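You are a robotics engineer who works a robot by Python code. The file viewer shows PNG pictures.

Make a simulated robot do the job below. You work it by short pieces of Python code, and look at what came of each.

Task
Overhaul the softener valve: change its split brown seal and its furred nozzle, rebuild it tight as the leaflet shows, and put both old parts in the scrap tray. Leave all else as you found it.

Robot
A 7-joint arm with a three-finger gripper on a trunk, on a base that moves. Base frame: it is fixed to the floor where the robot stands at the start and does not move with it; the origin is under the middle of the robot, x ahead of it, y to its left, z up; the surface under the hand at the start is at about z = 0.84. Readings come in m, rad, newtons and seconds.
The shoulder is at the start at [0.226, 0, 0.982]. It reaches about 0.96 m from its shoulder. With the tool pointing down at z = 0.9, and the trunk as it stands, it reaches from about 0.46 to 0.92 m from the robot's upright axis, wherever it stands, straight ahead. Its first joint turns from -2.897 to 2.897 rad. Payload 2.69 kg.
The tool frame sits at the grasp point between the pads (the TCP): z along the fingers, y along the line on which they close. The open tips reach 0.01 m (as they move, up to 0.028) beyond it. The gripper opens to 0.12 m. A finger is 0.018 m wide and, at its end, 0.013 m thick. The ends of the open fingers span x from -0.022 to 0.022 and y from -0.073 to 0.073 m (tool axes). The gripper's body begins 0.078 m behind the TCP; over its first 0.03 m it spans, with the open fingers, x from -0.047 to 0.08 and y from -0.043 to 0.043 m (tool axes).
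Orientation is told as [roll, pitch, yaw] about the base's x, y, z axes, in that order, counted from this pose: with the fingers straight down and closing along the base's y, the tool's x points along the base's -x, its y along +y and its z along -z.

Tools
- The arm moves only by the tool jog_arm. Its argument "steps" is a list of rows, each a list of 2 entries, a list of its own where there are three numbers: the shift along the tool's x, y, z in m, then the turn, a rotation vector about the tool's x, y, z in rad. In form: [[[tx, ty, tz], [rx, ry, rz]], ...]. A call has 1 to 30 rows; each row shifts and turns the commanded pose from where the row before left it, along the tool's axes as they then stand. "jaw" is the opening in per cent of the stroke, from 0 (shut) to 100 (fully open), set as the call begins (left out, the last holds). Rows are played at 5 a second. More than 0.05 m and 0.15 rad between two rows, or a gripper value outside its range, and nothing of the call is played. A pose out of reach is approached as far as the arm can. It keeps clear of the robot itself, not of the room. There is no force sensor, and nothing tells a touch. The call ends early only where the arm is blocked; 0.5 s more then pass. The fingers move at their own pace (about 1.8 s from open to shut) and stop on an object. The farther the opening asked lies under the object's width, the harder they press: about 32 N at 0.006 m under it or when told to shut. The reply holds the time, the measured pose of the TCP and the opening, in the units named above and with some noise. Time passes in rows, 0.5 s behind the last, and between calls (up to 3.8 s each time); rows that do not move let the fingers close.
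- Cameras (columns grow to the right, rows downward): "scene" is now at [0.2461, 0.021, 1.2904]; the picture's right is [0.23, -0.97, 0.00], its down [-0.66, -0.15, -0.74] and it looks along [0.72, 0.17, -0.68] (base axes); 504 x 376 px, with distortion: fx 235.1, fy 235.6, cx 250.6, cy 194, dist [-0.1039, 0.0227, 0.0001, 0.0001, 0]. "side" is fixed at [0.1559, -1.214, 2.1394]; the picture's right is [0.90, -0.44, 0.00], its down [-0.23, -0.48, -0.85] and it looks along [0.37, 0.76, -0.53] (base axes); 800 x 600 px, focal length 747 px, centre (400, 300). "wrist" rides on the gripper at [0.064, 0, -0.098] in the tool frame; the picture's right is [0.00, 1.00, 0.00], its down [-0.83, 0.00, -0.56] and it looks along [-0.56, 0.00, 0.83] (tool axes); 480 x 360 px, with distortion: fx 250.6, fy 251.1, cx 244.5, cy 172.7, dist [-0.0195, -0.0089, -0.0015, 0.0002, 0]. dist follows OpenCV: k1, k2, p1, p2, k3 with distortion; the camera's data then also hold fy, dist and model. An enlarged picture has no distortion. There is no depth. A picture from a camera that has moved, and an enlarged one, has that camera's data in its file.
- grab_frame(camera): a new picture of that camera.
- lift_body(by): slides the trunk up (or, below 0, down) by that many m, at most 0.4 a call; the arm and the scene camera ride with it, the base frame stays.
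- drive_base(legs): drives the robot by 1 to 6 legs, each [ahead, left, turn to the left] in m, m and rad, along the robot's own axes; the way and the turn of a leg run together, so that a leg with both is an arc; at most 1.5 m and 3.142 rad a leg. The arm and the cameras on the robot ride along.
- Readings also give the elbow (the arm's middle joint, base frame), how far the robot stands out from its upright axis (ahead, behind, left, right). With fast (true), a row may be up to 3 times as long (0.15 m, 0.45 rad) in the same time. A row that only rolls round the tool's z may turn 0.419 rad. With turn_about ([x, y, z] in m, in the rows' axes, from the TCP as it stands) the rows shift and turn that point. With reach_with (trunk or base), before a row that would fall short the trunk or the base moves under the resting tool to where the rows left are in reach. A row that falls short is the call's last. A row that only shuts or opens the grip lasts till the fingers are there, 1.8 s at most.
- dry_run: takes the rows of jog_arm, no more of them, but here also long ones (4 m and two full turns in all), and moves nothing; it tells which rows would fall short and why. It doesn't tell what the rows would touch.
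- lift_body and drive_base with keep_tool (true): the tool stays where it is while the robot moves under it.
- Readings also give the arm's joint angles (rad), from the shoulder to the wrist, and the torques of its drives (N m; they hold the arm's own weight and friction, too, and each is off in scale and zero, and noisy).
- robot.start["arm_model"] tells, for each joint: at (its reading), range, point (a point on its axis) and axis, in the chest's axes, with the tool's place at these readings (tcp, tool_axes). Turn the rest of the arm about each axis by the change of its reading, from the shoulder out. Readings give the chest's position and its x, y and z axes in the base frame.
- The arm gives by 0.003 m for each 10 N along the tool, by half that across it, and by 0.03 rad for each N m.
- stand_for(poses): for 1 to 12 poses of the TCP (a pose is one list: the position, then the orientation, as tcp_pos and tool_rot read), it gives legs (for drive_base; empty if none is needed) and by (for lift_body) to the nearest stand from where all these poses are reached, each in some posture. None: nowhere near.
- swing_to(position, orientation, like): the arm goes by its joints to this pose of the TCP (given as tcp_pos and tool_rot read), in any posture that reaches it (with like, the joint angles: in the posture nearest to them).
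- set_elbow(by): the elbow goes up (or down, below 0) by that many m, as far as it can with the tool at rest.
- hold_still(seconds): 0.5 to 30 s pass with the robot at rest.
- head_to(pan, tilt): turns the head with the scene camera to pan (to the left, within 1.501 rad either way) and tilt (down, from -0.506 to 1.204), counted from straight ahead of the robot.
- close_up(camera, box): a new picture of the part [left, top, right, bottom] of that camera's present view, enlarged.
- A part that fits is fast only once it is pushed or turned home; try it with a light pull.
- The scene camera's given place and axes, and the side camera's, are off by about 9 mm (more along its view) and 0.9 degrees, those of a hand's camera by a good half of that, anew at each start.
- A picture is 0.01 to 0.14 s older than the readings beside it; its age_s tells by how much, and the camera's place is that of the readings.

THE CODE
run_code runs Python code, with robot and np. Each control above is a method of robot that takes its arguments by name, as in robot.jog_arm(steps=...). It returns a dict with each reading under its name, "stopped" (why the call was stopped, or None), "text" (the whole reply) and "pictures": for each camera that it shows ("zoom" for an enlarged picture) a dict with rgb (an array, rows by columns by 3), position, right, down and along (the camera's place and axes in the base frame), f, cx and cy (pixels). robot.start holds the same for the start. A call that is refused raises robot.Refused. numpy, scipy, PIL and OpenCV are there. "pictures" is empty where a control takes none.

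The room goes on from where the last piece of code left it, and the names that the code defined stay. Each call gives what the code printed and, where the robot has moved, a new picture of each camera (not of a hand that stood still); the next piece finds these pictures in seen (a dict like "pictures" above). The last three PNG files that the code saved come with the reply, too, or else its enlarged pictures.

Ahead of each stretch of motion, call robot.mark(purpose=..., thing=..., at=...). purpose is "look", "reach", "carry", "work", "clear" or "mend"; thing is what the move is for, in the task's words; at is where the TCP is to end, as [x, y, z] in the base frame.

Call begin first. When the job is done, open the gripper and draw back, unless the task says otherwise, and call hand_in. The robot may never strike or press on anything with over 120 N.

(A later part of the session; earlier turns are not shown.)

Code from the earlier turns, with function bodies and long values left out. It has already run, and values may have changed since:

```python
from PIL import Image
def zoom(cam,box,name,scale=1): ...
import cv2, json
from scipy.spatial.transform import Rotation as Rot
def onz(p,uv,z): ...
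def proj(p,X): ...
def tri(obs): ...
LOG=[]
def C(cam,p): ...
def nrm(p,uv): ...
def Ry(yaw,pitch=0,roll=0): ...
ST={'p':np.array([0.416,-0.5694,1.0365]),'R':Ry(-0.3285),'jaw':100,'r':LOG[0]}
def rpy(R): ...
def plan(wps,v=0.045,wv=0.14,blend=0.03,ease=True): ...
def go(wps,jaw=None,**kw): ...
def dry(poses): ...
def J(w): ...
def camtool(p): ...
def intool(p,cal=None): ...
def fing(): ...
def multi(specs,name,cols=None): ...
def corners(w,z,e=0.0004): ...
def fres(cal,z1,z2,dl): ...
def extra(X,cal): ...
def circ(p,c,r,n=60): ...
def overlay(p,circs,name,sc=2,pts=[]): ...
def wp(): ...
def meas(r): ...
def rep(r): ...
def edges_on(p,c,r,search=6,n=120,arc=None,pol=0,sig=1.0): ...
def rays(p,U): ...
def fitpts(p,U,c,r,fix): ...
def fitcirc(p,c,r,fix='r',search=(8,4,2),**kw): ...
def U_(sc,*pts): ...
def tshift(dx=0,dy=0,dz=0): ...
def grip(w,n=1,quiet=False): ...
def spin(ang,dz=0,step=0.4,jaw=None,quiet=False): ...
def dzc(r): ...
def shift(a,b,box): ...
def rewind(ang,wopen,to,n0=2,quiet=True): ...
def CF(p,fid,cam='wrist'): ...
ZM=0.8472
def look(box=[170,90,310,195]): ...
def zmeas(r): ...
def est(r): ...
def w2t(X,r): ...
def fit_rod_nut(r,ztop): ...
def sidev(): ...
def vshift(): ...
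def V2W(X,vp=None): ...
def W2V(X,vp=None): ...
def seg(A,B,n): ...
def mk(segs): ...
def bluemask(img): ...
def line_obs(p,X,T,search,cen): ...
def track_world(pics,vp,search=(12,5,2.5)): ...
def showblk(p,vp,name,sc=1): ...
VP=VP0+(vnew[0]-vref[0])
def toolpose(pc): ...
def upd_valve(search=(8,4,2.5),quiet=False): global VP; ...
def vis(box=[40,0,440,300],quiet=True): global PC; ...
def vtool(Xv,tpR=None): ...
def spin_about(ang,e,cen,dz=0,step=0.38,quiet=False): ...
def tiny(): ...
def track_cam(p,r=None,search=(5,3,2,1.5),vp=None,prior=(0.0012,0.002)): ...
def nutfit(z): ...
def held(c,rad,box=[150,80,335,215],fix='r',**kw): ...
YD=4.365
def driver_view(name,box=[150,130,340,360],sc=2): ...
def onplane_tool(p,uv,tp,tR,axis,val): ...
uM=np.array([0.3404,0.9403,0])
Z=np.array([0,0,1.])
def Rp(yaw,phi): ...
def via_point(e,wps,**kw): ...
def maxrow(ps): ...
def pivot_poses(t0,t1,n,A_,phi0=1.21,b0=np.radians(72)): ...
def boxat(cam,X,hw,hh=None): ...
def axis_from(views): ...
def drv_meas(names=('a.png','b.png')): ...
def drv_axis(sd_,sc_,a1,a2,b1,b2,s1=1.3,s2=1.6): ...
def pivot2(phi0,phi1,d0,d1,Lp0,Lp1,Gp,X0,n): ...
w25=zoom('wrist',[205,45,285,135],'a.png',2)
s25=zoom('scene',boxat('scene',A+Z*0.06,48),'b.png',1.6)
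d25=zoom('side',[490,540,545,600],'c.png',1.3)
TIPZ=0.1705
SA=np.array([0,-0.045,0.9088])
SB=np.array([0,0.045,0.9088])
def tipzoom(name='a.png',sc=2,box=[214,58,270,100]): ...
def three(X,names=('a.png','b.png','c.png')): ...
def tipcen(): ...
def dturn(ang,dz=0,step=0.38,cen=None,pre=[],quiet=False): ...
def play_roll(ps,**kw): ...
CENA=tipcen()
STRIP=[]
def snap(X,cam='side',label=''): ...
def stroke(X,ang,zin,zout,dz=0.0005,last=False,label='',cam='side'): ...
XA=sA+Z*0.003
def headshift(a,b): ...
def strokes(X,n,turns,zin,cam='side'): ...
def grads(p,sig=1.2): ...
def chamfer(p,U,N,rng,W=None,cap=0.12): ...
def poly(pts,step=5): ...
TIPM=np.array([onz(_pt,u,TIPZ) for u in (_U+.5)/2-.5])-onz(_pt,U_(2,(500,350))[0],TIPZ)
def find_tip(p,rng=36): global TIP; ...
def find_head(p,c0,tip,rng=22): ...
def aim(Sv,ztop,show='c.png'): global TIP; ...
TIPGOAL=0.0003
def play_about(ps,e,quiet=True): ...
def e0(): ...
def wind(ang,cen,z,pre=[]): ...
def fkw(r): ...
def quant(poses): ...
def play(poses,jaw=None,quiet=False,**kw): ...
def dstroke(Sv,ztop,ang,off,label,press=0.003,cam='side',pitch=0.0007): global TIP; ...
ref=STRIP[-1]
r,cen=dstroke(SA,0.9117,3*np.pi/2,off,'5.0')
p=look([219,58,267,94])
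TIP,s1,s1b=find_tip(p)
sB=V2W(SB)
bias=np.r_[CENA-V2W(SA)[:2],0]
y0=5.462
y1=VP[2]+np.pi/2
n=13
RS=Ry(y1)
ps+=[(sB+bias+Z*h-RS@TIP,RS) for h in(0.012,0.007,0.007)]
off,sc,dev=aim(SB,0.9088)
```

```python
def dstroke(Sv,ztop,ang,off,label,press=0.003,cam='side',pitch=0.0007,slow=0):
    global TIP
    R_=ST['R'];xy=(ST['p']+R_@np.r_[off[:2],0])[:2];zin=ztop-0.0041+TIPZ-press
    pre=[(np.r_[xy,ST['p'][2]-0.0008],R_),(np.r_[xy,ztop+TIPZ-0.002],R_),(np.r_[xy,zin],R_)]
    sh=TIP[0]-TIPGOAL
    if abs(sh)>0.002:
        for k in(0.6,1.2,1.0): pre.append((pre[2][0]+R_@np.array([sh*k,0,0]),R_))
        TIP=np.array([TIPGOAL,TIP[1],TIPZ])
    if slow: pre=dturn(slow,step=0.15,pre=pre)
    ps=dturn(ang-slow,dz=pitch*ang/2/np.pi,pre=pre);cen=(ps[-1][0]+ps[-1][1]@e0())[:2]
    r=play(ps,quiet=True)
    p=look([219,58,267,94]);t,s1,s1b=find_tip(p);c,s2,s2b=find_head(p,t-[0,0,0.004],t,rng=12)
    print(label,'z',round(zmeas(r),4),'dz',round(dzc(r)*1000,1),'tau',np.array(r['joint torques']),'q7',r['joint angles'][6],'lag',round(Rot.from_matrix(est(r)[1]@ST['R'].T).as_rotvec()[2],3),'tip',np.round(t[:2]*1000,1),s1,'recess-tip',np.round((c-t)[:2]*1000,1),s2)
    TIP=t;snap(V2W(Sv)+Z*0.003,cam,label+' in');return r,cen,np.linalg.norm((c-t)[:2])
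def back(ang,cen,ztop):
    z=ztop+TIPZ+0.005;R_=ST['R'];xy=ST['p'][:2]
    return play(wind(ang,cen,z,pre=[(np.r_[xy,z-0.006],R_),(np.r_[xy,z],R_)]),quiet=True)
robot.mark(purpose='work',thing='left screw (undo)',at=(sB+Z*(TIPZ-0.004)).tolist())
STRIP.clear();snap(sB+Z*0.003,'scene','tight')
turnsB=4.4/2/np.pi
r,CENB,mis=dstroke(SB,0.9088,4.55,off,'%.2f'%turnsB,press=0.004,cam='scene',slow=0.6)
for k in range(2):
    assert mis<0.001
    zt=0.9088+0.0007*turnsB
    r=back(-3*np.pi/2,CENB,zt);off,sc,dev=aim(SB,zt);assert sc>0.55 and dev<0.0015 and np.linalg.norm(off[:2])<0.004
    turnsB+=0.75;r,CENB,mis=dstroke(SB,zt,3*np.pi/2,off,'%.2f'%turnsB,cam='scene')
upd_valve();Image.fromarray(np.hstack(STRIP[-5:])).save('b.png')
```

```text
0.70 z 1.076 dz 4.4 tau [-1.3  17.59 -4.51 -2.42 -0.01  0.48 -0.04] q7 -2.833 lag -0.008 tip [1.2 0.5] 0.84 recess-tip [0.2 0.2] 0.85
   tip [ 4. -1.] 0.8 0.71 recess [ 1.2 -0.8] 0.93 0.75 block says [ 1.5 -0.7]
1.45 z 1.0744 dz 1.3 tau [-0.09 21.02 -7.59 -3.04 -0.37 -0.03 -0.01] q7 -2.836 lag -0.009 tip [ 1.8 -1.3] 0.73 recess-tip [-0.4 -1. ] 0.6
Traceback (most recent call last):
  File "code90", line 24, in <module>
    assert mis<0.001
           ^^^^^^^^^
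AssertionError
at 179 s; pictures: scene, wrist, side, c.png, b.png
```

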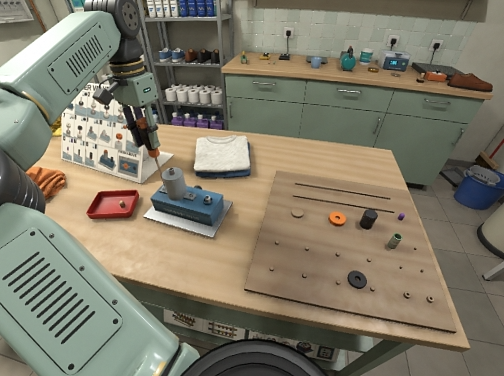

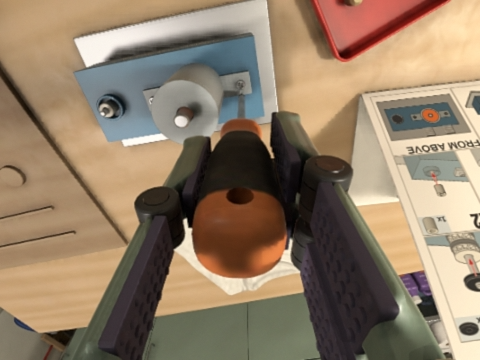

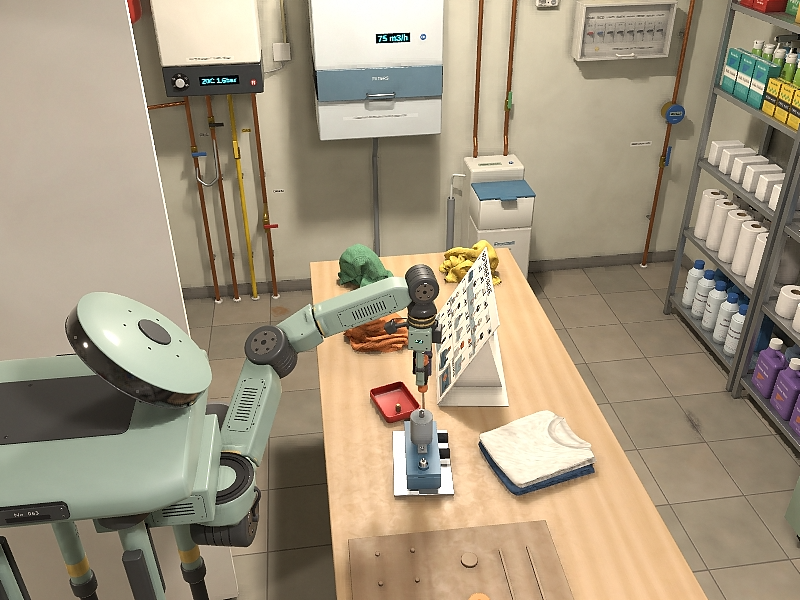

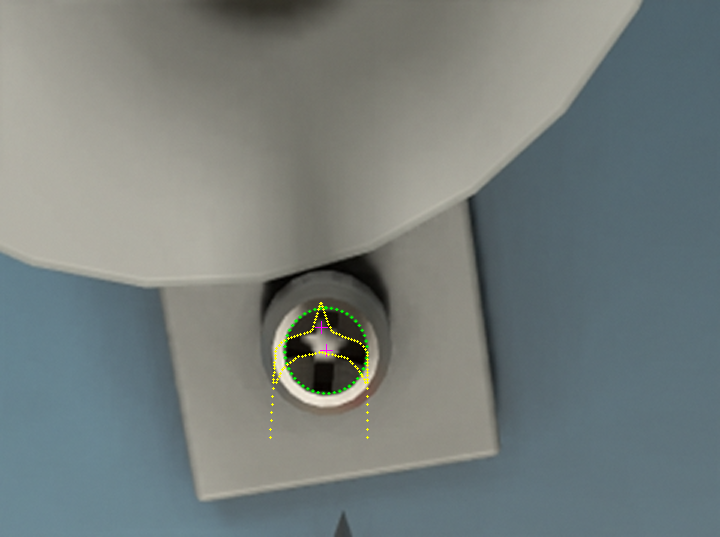

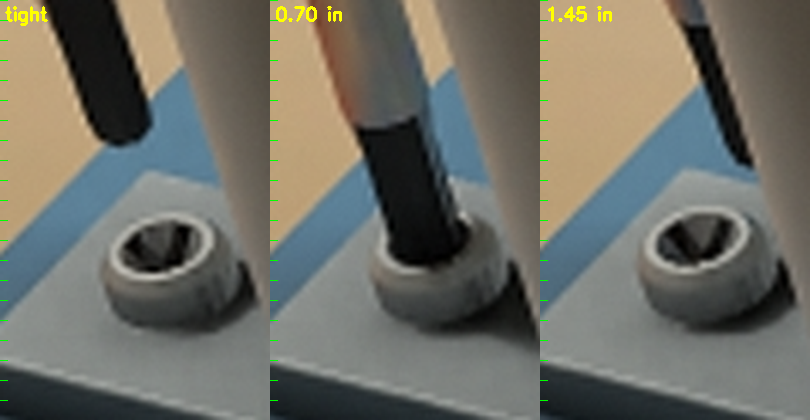

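```python
upd_valve()
wa=zoom('wrist',[190,55,300,140],'a.png',2)
sa=zoom('scene',[120,110,200,200],'b.png',2.2)
da=zoom('side',[395,345,450,430],'c.png',1.3)
print(ST['r']['gripper_width'],[ (r_['time_s'],r_['gripper_width']) for r_ in LOG[-5:]])
```

```text
valve [ 0.7888 -0.0096 -0.4281] moved [-0.2 -0.3  0.8] 202 0.47
0.0312 [(164.3, 0.0312), (167.5, 0.0312), (171.6, 0.0312), (174.8, 0.0312), (179.0, 0.0312)]
at 179 s; pictures: a.png, b.png, c.png
```

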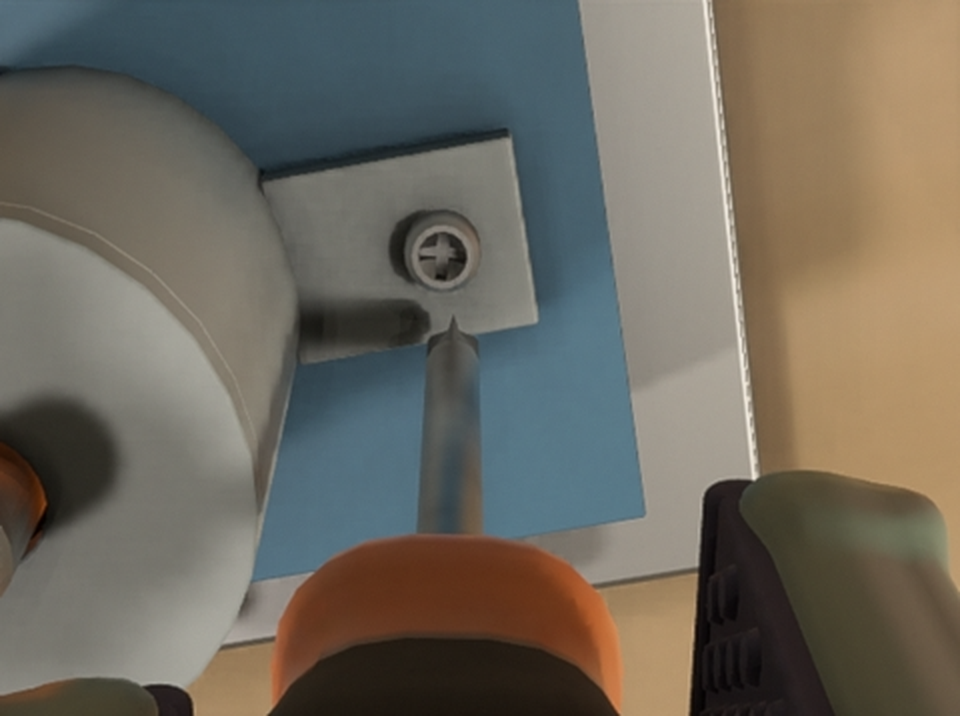

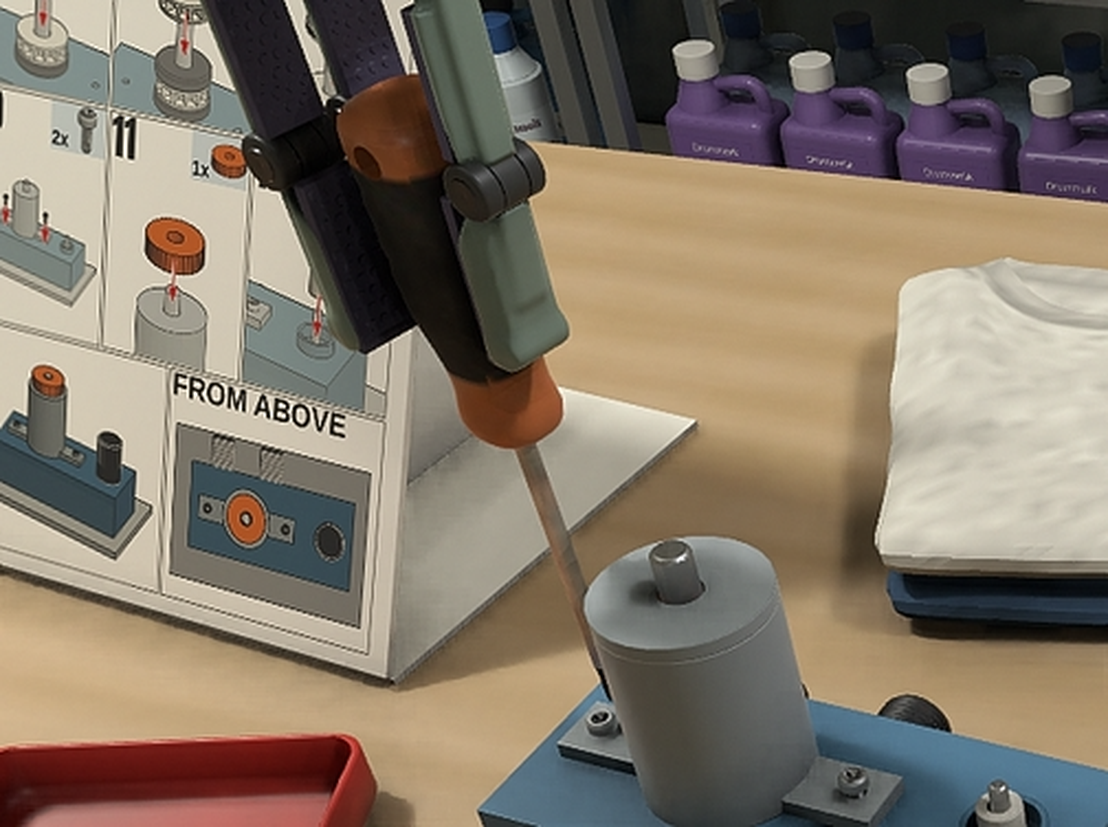

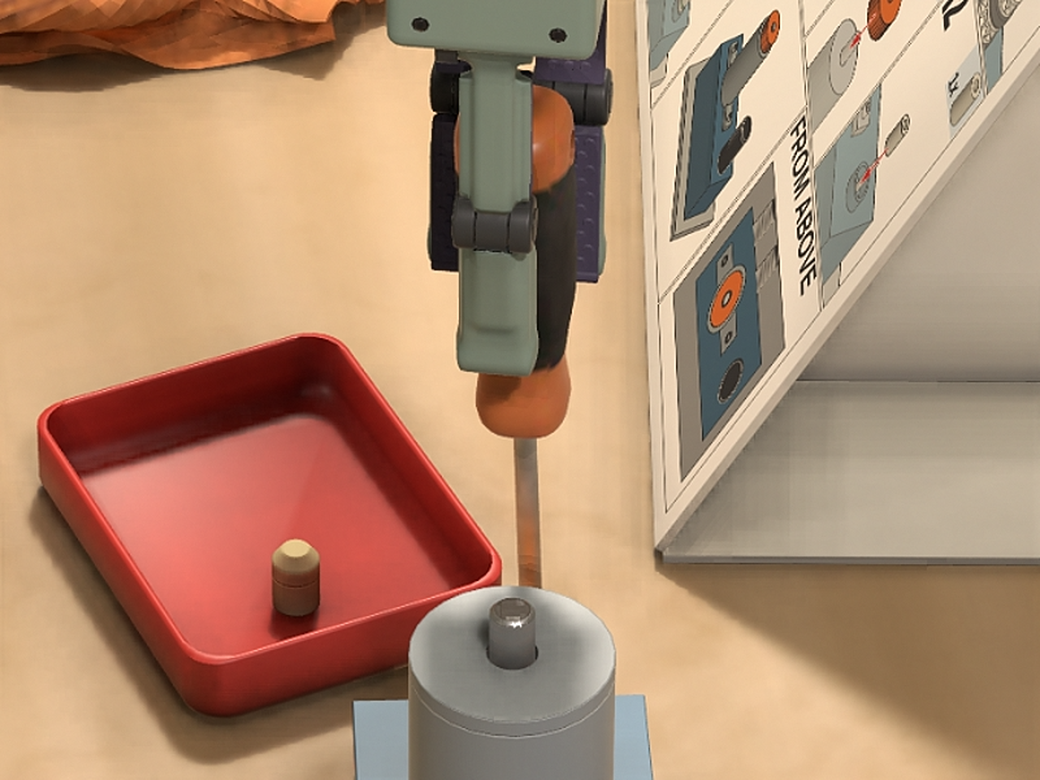

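```python
wh=zoom('wrist',[170,100,310,290],'a.png',2)
pw=C('wrist',wa);tp,tR=toolpose(pw);sc_=C('scene',sa);sd_=C('side',da)
T_=lambda X:np.round(tR.T@(X-tp)*1000,1)
X0,d=axis_from([(sd_,U_(1.3,(530,585))[0],U_(1.3,(526,438))[0]),(sc_,U_(2.2,(578,600))[0],U_(2.2,(524,447))[0])]);print('dir',tR.T@d,T_(X0))
X,e=tri([(sc_,U_(2.2,(605,675))[0]),(pw,U_(2,(453,361))[0])]);print('junction',T_(X),e)
X,e=tri([(sc_,U_(2.2,(519,432))[0]),(sd_,U_(1.3,(525,420))[0])]);print('collar',T_(X),e)
print('before: collar', np.round(toolpose(C('wrist',w25))[1].T@(tri([(C('scene',s25),U_(1.6,(450,157))[0]),(C('side',d25),U_(1.3,(526,118))[0])])[0]-toolpose(C('wrist',w25))[0])*1000,1))
print(ST['p'],tp)
```

```text
dir [-0.0289  0.006   0.9996] [-10.1   1.3 227.4]
junction [ -8.5   0.5 154.1] [0.0004, 0.0004]
collar [-5.3 -0.3 63.6] [0.0006, 0.0006]
before: collar [-2.7  1.7 69.7]
[0.8069 0.0326 1.0731] [0.8082 0.033  1.0745]
at 179 s; pictures: a.png
```

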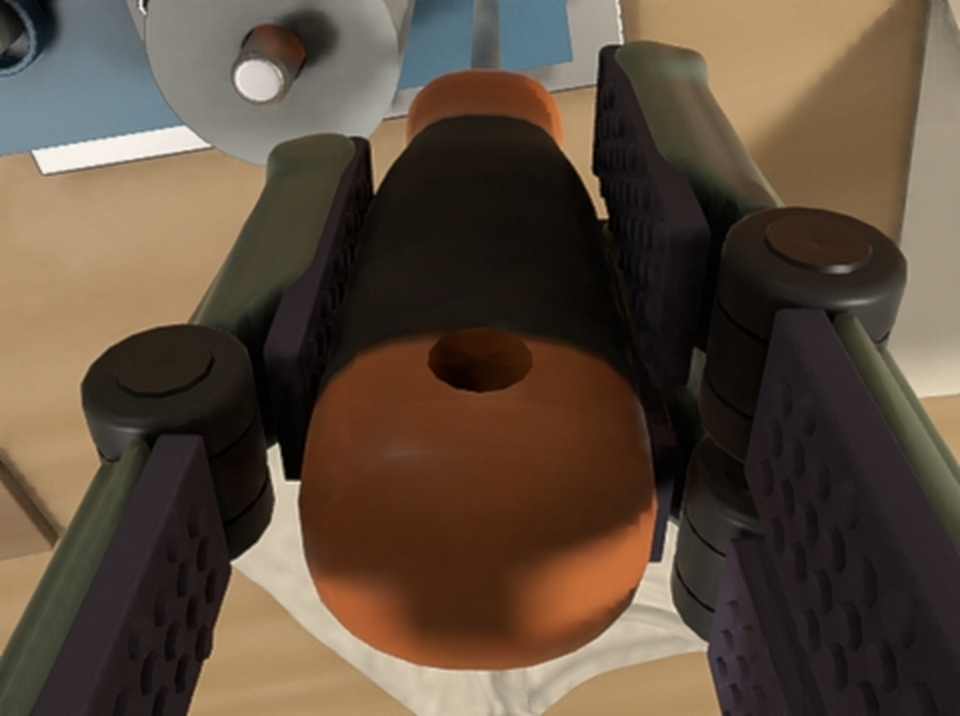

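```python
for r_ in LOG[-8:]:
    c=r_['cmd'];print(r_['time_s'],np.round(c[0],4),'yaw %.2f'%rpy(c[1])[2],np.round((np.array(r_['tcp_pos'])-c[0])*1000,1),r_['tool_rot'],r_['joint angles'],r_['joint torques'],r_['elbow'],r_['trunk travel left (down, up)'],r_['stopped'])
print(ST['jaw'],[r_['text'] for r_ in LOG[-2:]])
tiny()
```

```text
155.6 [ 0.7674 -0.0512  1.0865] yaw -0.82 [ 1.  -0.4 -1.2] [-0.004, -0.002, -0.823] [-1.389, 2.014, 1.265, 1.484, 1.129, 1.883, -2.883] [-0.38, 18.59, -7.45, -3.53, -0.28, -0.03, 0.0] [0.4647, 0.1019, 1.1938] [-0.609, 0.004] None
158.4 [ 0.7716 -0.0462  1.0875] yaw 0.75 [ 0.4 -1.9 -3. ] [-0.003, -0.001, 0.75] [-1.354, 1.93, 1.185, 1.47, 1.223, 1.965, 1.808] [0.24, 19.1, -8.37, -2.8, -0.3, -0.02, 0.0] [0.4766, 0.1078, 1.1692] [-0.609, 0.004] None
162.9 [ 0.7679 -0.0506  1.0755] yaw -0.82 [ 1.6 -1.   2.4] [0.004, -0.008, -0.819] [-1.405, 2.018, 1.281, 1.503, 1.124, 1.85, -2.882] [-1.0, 16.24, -5.94, -2.47, -0.06, 0.54, -0.03] [0.4643, 0.1052, 1.1981] [-0.609, 0.004] None
164.3 [ 0.7679 -0.0506  1.0975] yaw -0.82 [0.7 0.7 0.6] [0.001, -0.002, -0.821] [-1.375, 2.014, 1.236, 1.454, 1.143, 1.922, -2.878] [0.34, 18.78, -7.93, -3.47, -0.35, -0.02, -0.01] [0.4696, 0.1001, 1.1926] [-0.609, 0.004] None
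167.5 [0.806  0.0336 1.0863] yaw 1.14 [2.1 0.2 1.5] [0.001, 0.001, 1.142] [-1.342, 1.965, 1.295, 1.201, 1.278, 1.955, 1.702] [-0.58, 20.82, -7.66, -2.5, -0.35, -0.18, 0.02] [0.4839, 0.098, 1.1779] [-0.609, 0.004] None
171.6 [0.806  0.0314 1.0716] yaw -0.59 [ 1.6 -0.4  3.9] [0.003, -0.005, -0.598] [-1.375, 2.026, 1.403, 1.241, 1.176, 1.855, -2.833] [-1.3, 17.59, -4.51, -2.42, -0.01, 0.48, -0.04] [0.4714, 0.0965, 1.1941] [-0.609, 0.004] None
174.8 [0.8062 0.0334 1.0848] yaw 0.98 [2.1 0.3 0.4] [-0.001, 0.0, 0.973] [-1.34, 1.941, 1.262, 1.208, 1.309, 1.974, 1.859] [-0.25, 21.66, -7.79, -1.97, -0.25, -0.1, -0.04] [0.486, 0.1021, 1.1734] [-0.609, 0.004] None
179.0 [0.8069 0.0326 1.0731] yaw -0.59 [1.  1.1 1.2] [0.002, 0.0, -0.601] [-1.37, 2.007, 1.381, 1.237, 1.204, 1.874, -2.836] [-0.09, 21.02, -7.59, -3.04, -0.37, -0.03, -0.01] [0.473, 0.0982, 1.1902] [-0.609, 0.004] None
19.166666666666668 ["time_s: 174.8\ntcp_pos: [0.8083, 0.0337, 1.0852]\ntool_rot: [-0.001, 0.0, 0.973]\ngripper_width: 0.0312\njoint angles: [-1.34, 1.941, 1.262, 1.208, 1.309, 1.974, 1.859]\njoint torques: [-0.25, 21.66, -7.79, -1.97, -0.25, -0.1, -0.04]\nelbow: [0.486, 0.1021, 1.1734]\njoints allow a turn about the tool's z of: [1.047, -1.222]\ntrunk travel left (down, up): [-0.609, 0.004]\nrobot x, y, heading: [0.0685, -0.0897, -0.327]\nstands out: [0.709, 0.306, 0.41, 0.306]\nchest position: [0.1849, -0.1312, 1.0321]\nchest axes: [[0.9467, -0.322, -0.0002], [0.322, 0.9467, -0.0002], [0.0003, 0.0001, 1.0]]\nhead pan, tilt: [0.229, 0.745]", "time_s: 179.0\ntcp_pos: [0.8079, 0.0337, 1.0743]\ntool_rot: [0.002, 0.0, -0.601]\ngripper_width: 0.0312\njoint angles: [-1.37, 2.007, 1.381, 1.237, 1.204, 1.874, -2.836]\njoint torques: [-0.09, 21.02, -7.59, -3.04, -0.37, -0.03, -0.01]\nelbow: [0.473, 0.0982, 1.1902]\njoints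 allow a turn about the tool's z of: [5.76, 0.0]\ntrunk travel left (down, up): [-0.609, 0.004]\nrobot x, y, heading: [0.0684, -0.0897, -0.327]\nstands out: [0.713, 0.306, 0.407, 0.306]\nchest position: [0.1864, -0.1302, 1.0326]\nchest axes: [[0.9467, -0.322, 0.0], [0.322, 0.9467, -0.0001], [0.0, 0.0001, 1.0]]\nhead pan, tilt: [0.229, 0.745]"]
at 179 s; pictures: z.png
```

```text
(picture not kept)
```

```python
def collar(p):
    f=p['rgb'].astype(float)+2;m=(f[...,0]/f[...,1]>1.65)&(f[...,0]/f[...,2]>2.4)
    m=cv2.morphologyEx(m.astype(np.uint8),cv2.MORPH_OPEN,np.ones((5,5),np.uint8));n,lab,st,cen=cv2.connectedComponentsWithStats(m)
    pt=intool(p);u0=proj(pt,np.array([0.005,0,0.06]))[0]
    k=min([i for i in range(1,n) if st[i,4]>1500],key=lambda i:np.hypot(*(cen[i]-u0)))
    ys,xs=np.nonzero(lab==k);top=np.array([ys[xs==x].min() for x in np.unique(xs)]);xx=np.unique(xs)
    sel=top<top.min()+6;return onz(pt,(xx[sel].mean(),np.median(top[sel])),0.068)
print('collar then',collar(w25)*1000,'now',collar(wa)*1000)
COL0=collar(w25)
TIPZ=0.168
def find_tip2(quiet=False):
    global TIP
    pc=look([195,60,291,132]);cl=collar(pc)
    TIP=np.array([0.0013+(cl[0]-COL0[0])*COLK,TIP[1],TIPZ]);guess=TIP.copy()
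    u=proj(C('wrist',wp()),toolpose(C('wrist',wp()))[0]+toolpose(C('wrist',wp()))[1]@TIP)[0]
    p=look([219,float(min(58+max(0,u[1]-84),70)),267,float(min(58+max(0,u[1]-84),70))+36]);t,s1,s1b=find_tip(p,rng=24)
    return p,t,s1,s1b,guess
COLK=1.0
TIP=np.array([-0.009,0.0005,TIPZ]);t,s1,s1b=find_tip(wa,rng=12);print(t*1000,s1,s1b)
COLK=(t[0]-0.0013)/(collar(wa)[0]-COL0[0]);print(COLK);TIP=t
robot.mark(purpose='mend',thing='screwdriver (shifted in the grip)',at=[0.80,0.025,1.085])
R_=ST['R'];xy=ST['p'][:2];z=0.9093+TIPZ+0.007
r=play([(np.r_[xy,ST['p'][2]],R_)]*2,jaw=0)
r=play(wind(-3*np.pi/2,CENB,z,pre=[(np.r_[xy,z-0.007],R_),(np.r_[xy,z-0.003],R_),(np.r_[xy,z],R_)]))
def aim(Sv,ztop,show='c.png'):
    global TIP
    tp,tR=vis([60,0,420,270]);c0=tR.T@(np.r_[V2W(Sv)[:2],ztop]-tp);c0[2]=zmeas(ST['r'])-ztop
    old=TIP.copy();p,t,s1,s1b,guess=find_tip2();c,s2,s2b=find_head(p,c0,t)
    print('   tip',np.round(t[:2]*1000,1),s1,s1b,'(collar says %.1f)'%(guess[0]*1000),'recess',np.round(c[:2]*1000,1),s2,s2b,'block says',np.round(c0[:2]*1000,1))
    TIP=t
    if show:
        im=overlay(intool(p),[(c,0.00283)],None,1.5,pts=[t,c]);
        for u in proj(intool(p),t+TIPM): cv2.circle(im,(int(u[0]*1.5),int(u[1]*1.5)),1,(255,255,0),-1)
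        Image.fromarray(im).save(show)
    ok=min(s1,s2)>0.55 and np.linalg.norm(c[:2]-c0[:2])<0.0015 and abs(t[0]-guess[0])<0.002 and np.linalg.norm(t[:2]-old[:2])<0.003
    return c-t,ok
off,ok=aim(SB,0.9093);print(off*1000,ok)
```

```text
collar then [ 7.5653  0.1513 68.    ] now [ 2.3108  0.0829 68.    ]
[ -8.7502   0.2632 168.    ] 0.83 0.67
1.9126922961874802
t 179.5 cmd [0.8069 0.0326 1.0731] rpy [ 0.     0.    -0.591] w 0.0312 | tcp-cmd [1.1 1.2 0.8] [-1. -1. -8.] cam-cmd [1.4 0.4 1. ] [-1.  0. -8.]
   q [-1.37   2.005  1.382  1.237  1.204  1.874 -2.836] tau [-0.35 21.24 -8.   -2.87 -0.24 -0.13  0.04]
t 182.9 cmd [0.8015 0.0246 1.0843] rpy [0.   0.   0.98] w 0.0312 | tcp-cmd [2.  1.  0.6] [ 0.  4. -3.] cam-cmd [ 1.8 -0.7  1.2] [-1.  5. -3.]
   q [-1.337  1.923  1.234  1.241  1.318  1.993  1.817] tau [ 0.02 22.08 -7.2  -2.33 -0.2   0.06 -0.06]
   tip [-8.9  0.3] 0.93 0.81 (collar says -8.2) recess [-10.7  -0.2] 0.71 0.69 block says [-9.2  1. ]
[-1.8701 -0.4818  7.8982] False
at 183 s; pictures: scene, wrist, side, c.png
```

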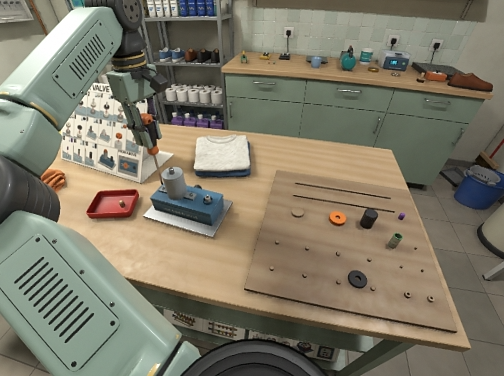

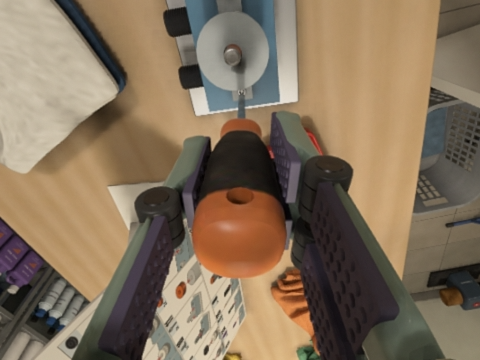

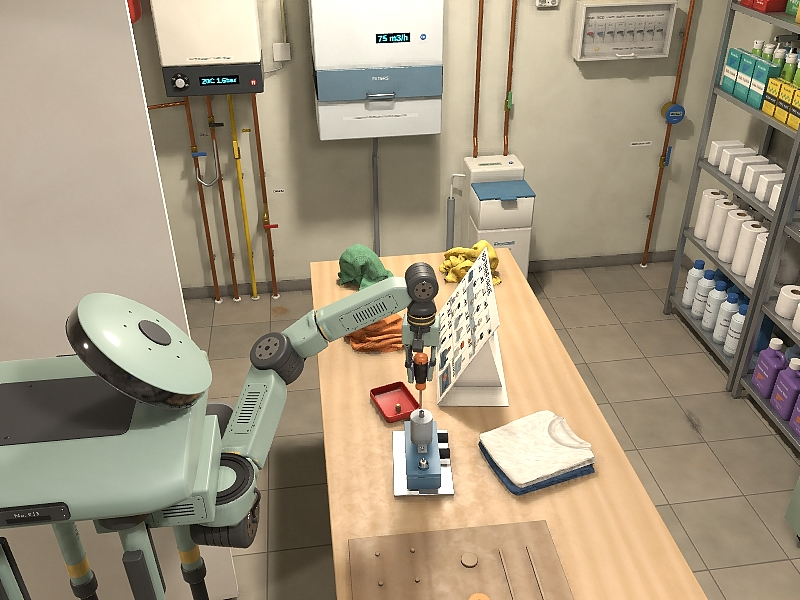

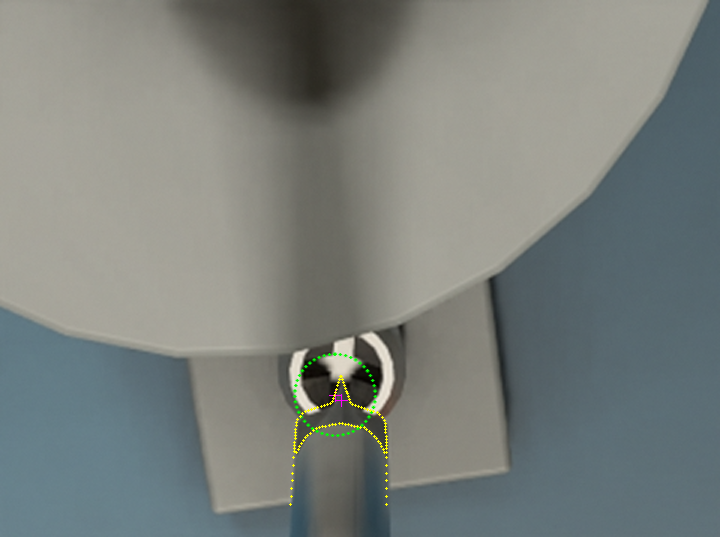

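```python
TIPGOAL=-0.0015
R_=ST['R'];xy=(ST['p']+R_@np.array([-0.0004,0.0002,0]))[:2];zt=0.9093;zin=zt-0.0041+TIPZ-0.003
ps=[(np.r_[xy,ST['p'][2]-0.002],R_),(np.r_[xy,zt+TIPZ-0.002],R_),(np.r_[xy,zin],R_)]
sh=TIP[0]-TIPGOAL
ps+=[(ps[2][0]+R_@np.array([sh*k,0,0]),R_) for k in(0.3,0.6,0.9,1.15,1.0)]
r=play(ps)
p,t,s1,s1b,guess=find_tip2();print(t*1000,s1,s1b,guess*1000)
v3=three(sB+Z*0.003)
```

```text
t 184.9 cmd [0.8057 0.0312 1.0702] rpy [0.   0.   0.98] w 0.0312 | tcp-cmd [1.9 1.4 2.3] [-4.  4. -4.] cam-cmd [ 2.  -0.5  1.1] [-4.  2. -5.]
   q [-1.358  1.946  1.309  1.246  1.274  1.925  1.847] tau [-0.55 19.96 -6.58 -2.41  0.02 -0.34 -0.07]
[ -2.4035  -0.0792 168.    ] 0.94 0.66 [ -4.1994   0.3165 168.    ]
at 185 s; pictures: scene, wrist, side, a.png
```

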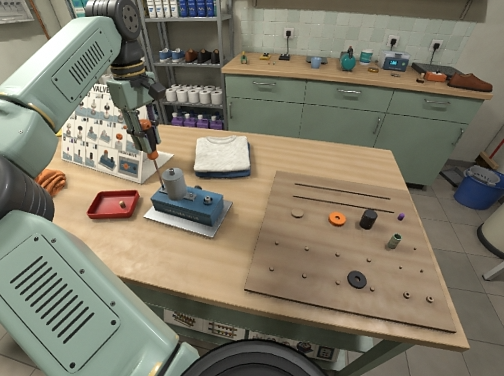

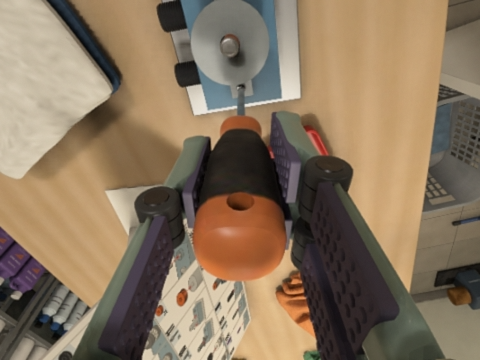

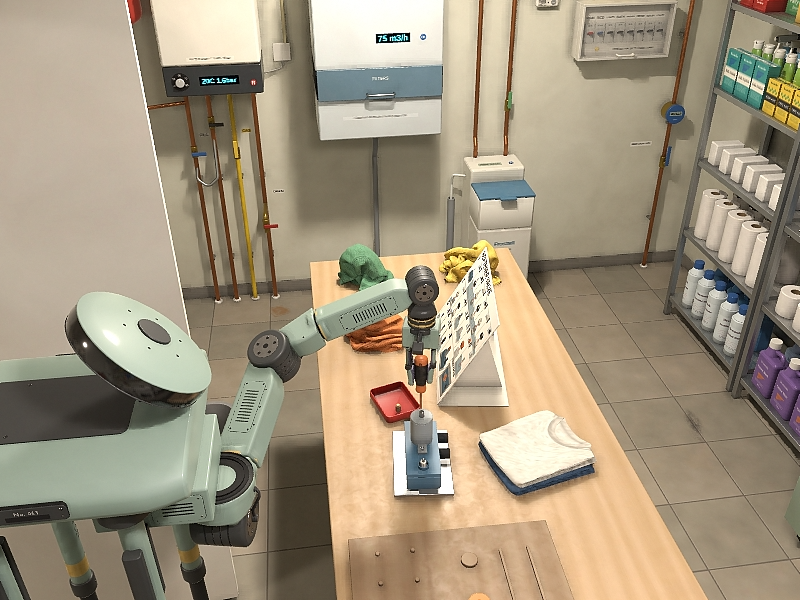

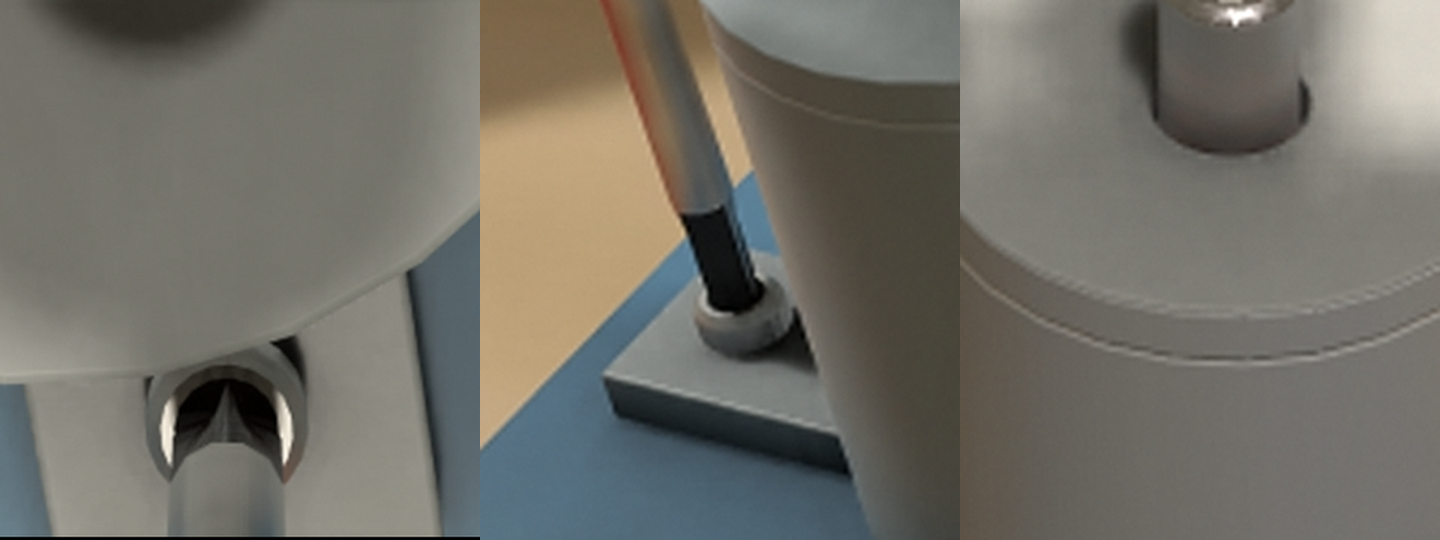

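```python
TIPZ=0.167;TIP=np.array([-0.0021,0.0,TIPZ])
COLREF=(collar(look([195,60,291,132]))[0],-0.0021);COLK=2.2
def find_tip2():
    global TIP
    cl=collar(look([195,60,291,132]))
    TIP=np.array([COLREF[1]+(cl[0]-COLREF[0])*COLK,TIP[1],TIPZ]);guess=TIP.copy()
    u=proj(intool(wp()),TIP)[0];y0=float(np.clip(u[1]-24,40,90))
    p=look([219,y0,267,y0+36]);t,s1,s1b=find_tip(p,rng=24)
    return p,t,s1,s1b,guess
def after(Sv,label,cam):
    global TIP
    r=ST['r'];p,t,s1,s1b,g=find_tip2();c,s2,s2b=find_head(p,t-[0,0,0.004],t,rng=12);TIP=t
    print(label,'z',round(zmeas(r),4),'dz',round(dzc(r)*1000,1),'tau',np.array(r['joint torques']),'q7',r['joint angles'][6],'lag',round(Rot.from_matrix(est(r)[1]@ST['R'].T).as_rotvec()[2],3),'tip',np.round(t[:2]*1000,1),s1,'col %.1f'%(g[0]*1000),'recess-tip',np.round((c-t)[:2]*1000,1),s2)
    snap(V2W(Sv)+Z*0.003,cam,label+' in');return np.linalg.norm((c-t)[:2])
def unseat(ztop,sgn):
    R_=ST['R'];xy=ST['p'][:2];z0=ST['p'][2];z=ztop+TIPZ+0.005
    R1=R_@Rot.from_rotvec([0,0,0.06*sgn]).as_matrix()
    return [(np.r_[xy,z0+0.0035],R1),(np.r_[xy,z0+0.006],R1),(np.r_[xy,z0+0.0085],R1),(np.r_[xy,z],R1)]
ps=dturn(3*np.pi/2,dz=0.0005,pre=[(ST['p']-Z*0.0012,ST['R'])]);r=play(ps,quiet=True);CENB=tipcen();turnsB=1.45
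mis=after(SB,'1.45','scene')
zt=0.9088+0.0007*turnsB
r=play(unseat(zt,1),quiet=True);old=TIP.copy();p,t,s1,s1b,g=find_tip2();print('after lift',t*1000,s1,g[0]*1000);TIP=t
r=play(wind(-3*np.pi/2+0.06,CENB,ST['p'][2]),quiet=True)
off,ok=aim(SB,zt);print(off*1000,ok)
```

```text
1.45 z 1.0717 dz 2.3 tau [-0.74 18.4  -5.3  -2.52  0.23 -0.18 -0.02] q7 -2.833 lag -0.007 tip [-2.8  0. ] 0.84 col -3.3 recess-tip [ 0.2 -0.1] 0.84
after lift [ -2.5982  -0.0395 167.    ] 0.91 -3.0035233113502433
   tip [-2.6  0.1] 0.93 0.82 (collar says -2.4) recess [-1.7 -0.8] 0.91 0.78 block says [-1.1 -1. ]
[ 0.9591 -0.8381  5.3026] True
at 192 s; pictures: scene, wrist, side, b.png, c.png
```

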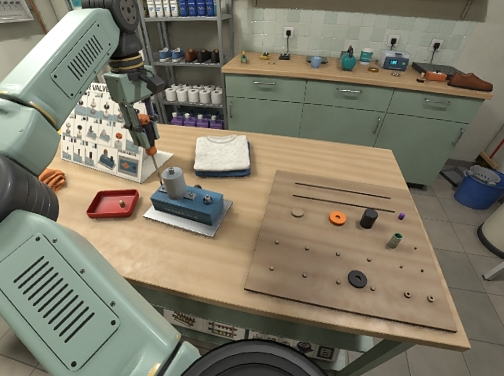

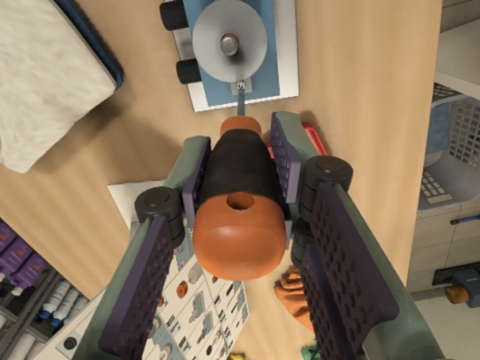

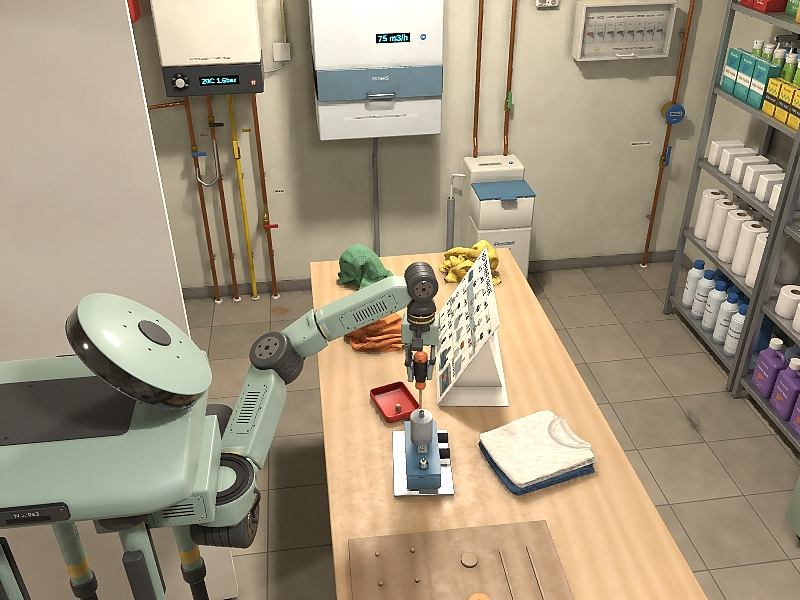

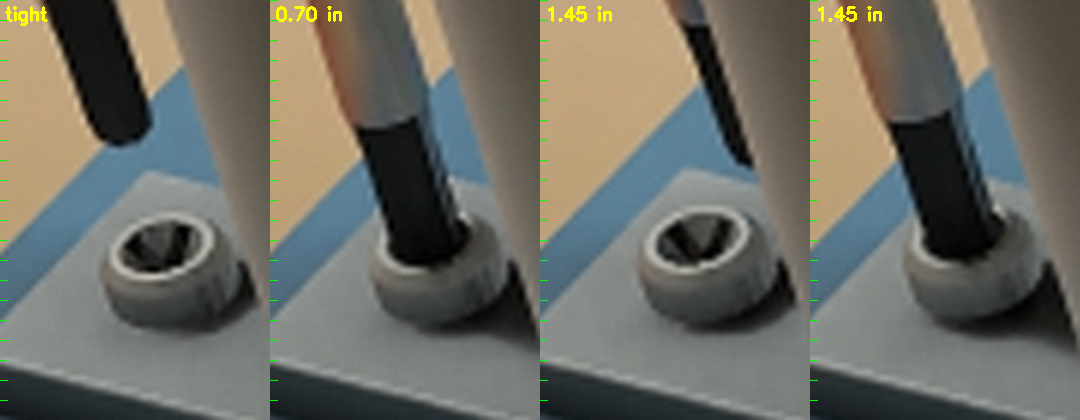

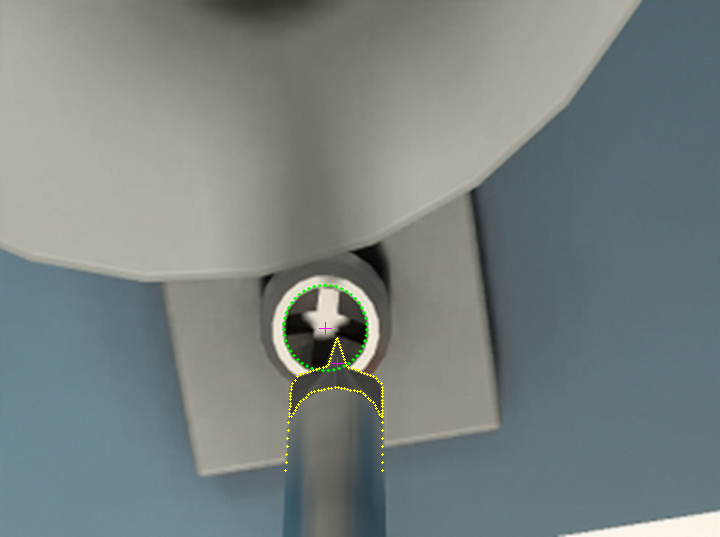

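```python
def seat(ztop,off,press=0.003):
    R_=ST['R'];xy=(ST['p']+R_@np.r_[off[:2],0])[:2];zin=ztop-0.0041+TIPZ-press
    return [(np.r_[xy,ST['p'][2]-0.0008],R_),(np.r_[xy,ztop+TIPZ-0.002],R_),(np.r_[xy,zin],R_)]
def undo_loop(Sv,turns,off,n,cam):
    for k in range(n):
        zt=0.9088+0.0007*turns
        r=play(dturn(3*np.pi/2,dz=0.0005,pre=seat(zt,off)),quiet=True);cen=tipcen();turns+=0.75
        mis=after(Sv,'%.2f'%turns,cam)
        if mis>0.001 or turns>4.2: return turns,cen,None
        zt=0.9088+0.0007*turns
        r=play(wind(-3*np.pi/2+0.06,cen,zt+TIPZ+0.005,pre=unseat(zt,1)),quiet=True)
        off,ok=aim(Sv,zt)
        if not ok: return turns,cen,off
    return turns,cen,off
turnsB,CENB,off=undo_loop(SB,turnsB,off,4,'scene');print(turnsB,off)
Image.fromarray(np.hstack(STRIP[-5:])).save('b.png')
```

```text
2.20 z 1.0727 dz 2.6 tau [-0.21 18.89 -5.97 -2.17 -0.34 -0.22 -0.1 ] q7 -2.841 lag -0.0 tip [-2.8 -0.1] 0.85 col -3.3 recess-tip [ 0.1 -0.1] 0.81
   tip [-2.6 -0. ] 0.93 0.73 (collar says -2.4) recess [-2.4  1.9] 0.89 0.81 block says [-2.2  1.9]
2.95 z 1.0734 dz 2.8 tau [-0.34 18.54 -5.51 -1.61 -0.14  0.07 -0.1 ] q7 -2.845 lag -0.002 tip [-3. -0.] 0.83 col -3.3 recess-tip [ 0.2 -0.1] 0.8
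   tip [-4.6  0.3] 0.9 0.67 (collar says -5.1) recess [-2.6 -1.2] 0.88 0.77 block says [-2.3 -1.2]
3.70 z 1.0733 dz 2.1 tau [ 0.06 21.   -7.83 -3.01 -0.38 -0.06 -0.02] q7 -2.854 lag 0.001 tip [-5.2  0.2] 0.82 col -6.0 recess-tip [0.2 0. ] 0.8
   tip [-5.1  0.2] 0.94 0.74 (collar says -5.7) recess [-5.5  0.2] 0.84 0.75 block says [-5.3  0.4]
4.45 z 1.0727 dz 1.0 tau [ 0.18 20.08 -7.61 -3.35 -0.34 -0.05 -0.03] q7 -2.848 lag -0.005 tip [-6.   0.1] 0.88 col -6.6 recess-tip [ 0.2 -0. ] 0.79
4.45 None
at 218 s; pictures: scene, wrist, side, c.png, b.png
```

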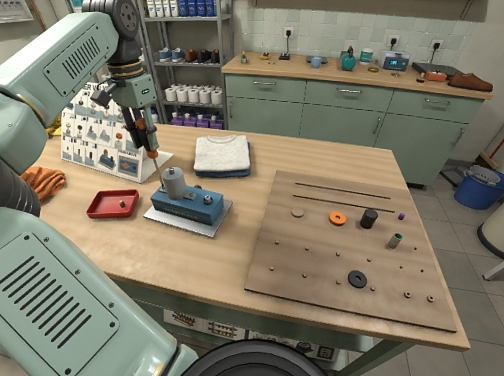

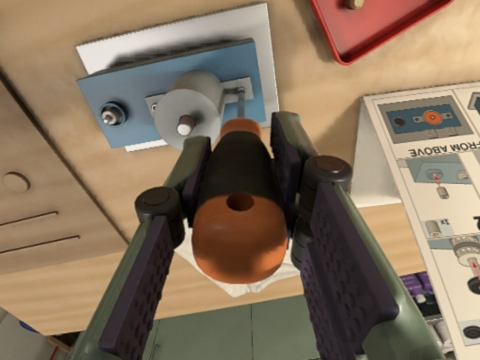

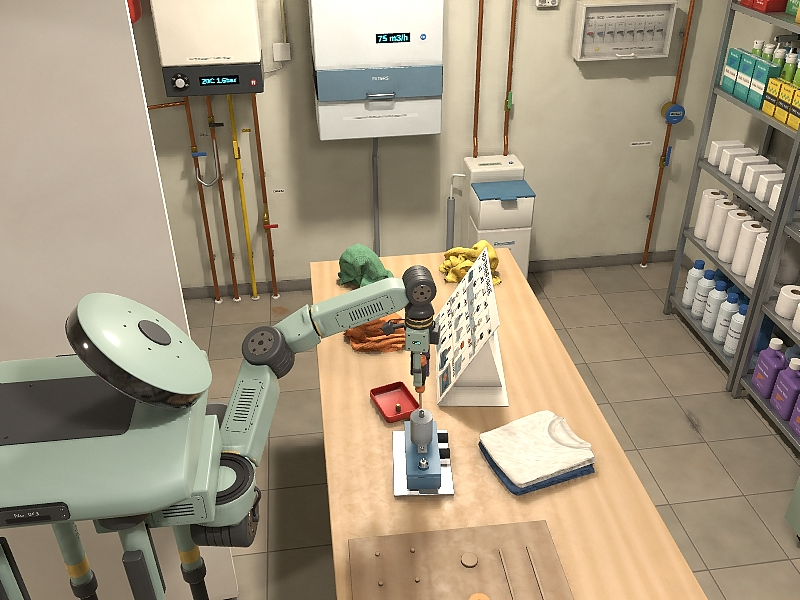

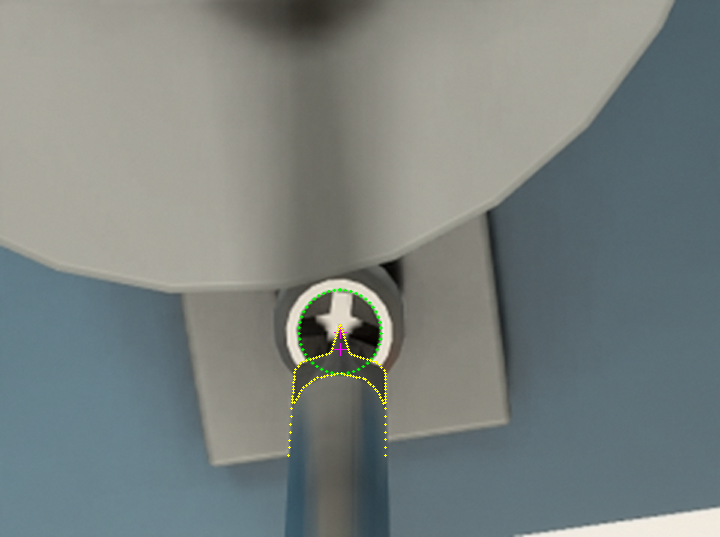

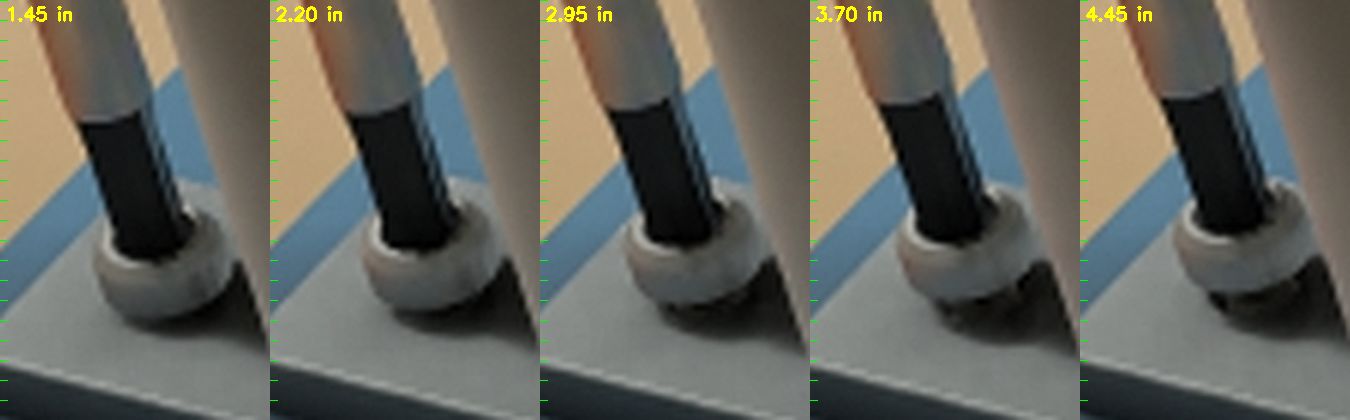

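```python
TIPZ=0.1652;TIP=np.array([-0.006,0.0001,TIPZ])
robot.mark(purpose='clear',thing='left screw',at=[ST['p'][0],ST['p'][1],1.09])
r=play(unseat(0.9116+0.004,1),quiet=True)
p,t,s1,s1b,g=find_tip2();print(t*1000,s1,g*1000);TIP=t
sBpic=robot.close_up(camera='scene',box=boxat('scene',V2W([0,0,0.91]),30))['pictures']['zoom'];Image.fromarray(sBpic['rgb']).resize((1008,752),Image.LANCZOS).save('b.png')
T0=np.array([0.7463,-0.591,ZM])
y0=rpy(ST['R'])[2]+2*np.pi
ps=via_point(TIP,[(V2W([-0.035,0.04,0.935]),Ry(y0-0.1),0.02),(V2W([-0.055,-0.005,0.94]),Ry(y0-0.3),0.03),(V2W([-0.05,-0.13,0.945]),Ry(y0-0.7)),(np.array([0.745,-0.45,0.925]),Rp(4.5,-0.4)),(T0+Z*0.03,Rp(YD,-0.58)),(T0+Z*0.008,Rp(YD,-0.6),0.015)],wv=0.14,blend=0.02)
print(maxrow(ps));dry(ps)
robot.mark(purpose='carry',thing='screwdriver back to its rails',at=[0.80,-0.441,0.886])
r=play(ps)
s30=zoom('scene',boxat('scene',T0+uM*0.05+Z*0.04,60),'a.png',1.8)
p,t,s1,s1b,g=find_tip2();print(t*1000,s1,g*1000)
```

```text
[ -5.3932   0.1585 165.2   ] 0.89 [ -6.6461   0.1    165.2   ]
(np.float64(0.043), np.float64(0.139), 20)
every row is in reach
t 223.4 cmd [ 0.7794 -0.4991  0.9885] rpy [-0.    -0.6   -1.917] w 0.0312 | tcp-cmd [ 2.2  1.1 -0.4] [ 1.  0. -1.] cam-cmd [ 1.9 -0.1  0.1] [ 0.  1. -0.]
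   q [-0.632  1.674  1.295  1.356  1.086  1.449 -2.335] tau [-0.34 22.63 -9.84 -0.46 -1.   -0.89 -0.01]
[ -5.4244   0.0126 165.2   ] 0.88 [ -5.7323   0.1585 165.2   ]
at 223 s; pictures: scene, wrist, side, b.png, a.png
```

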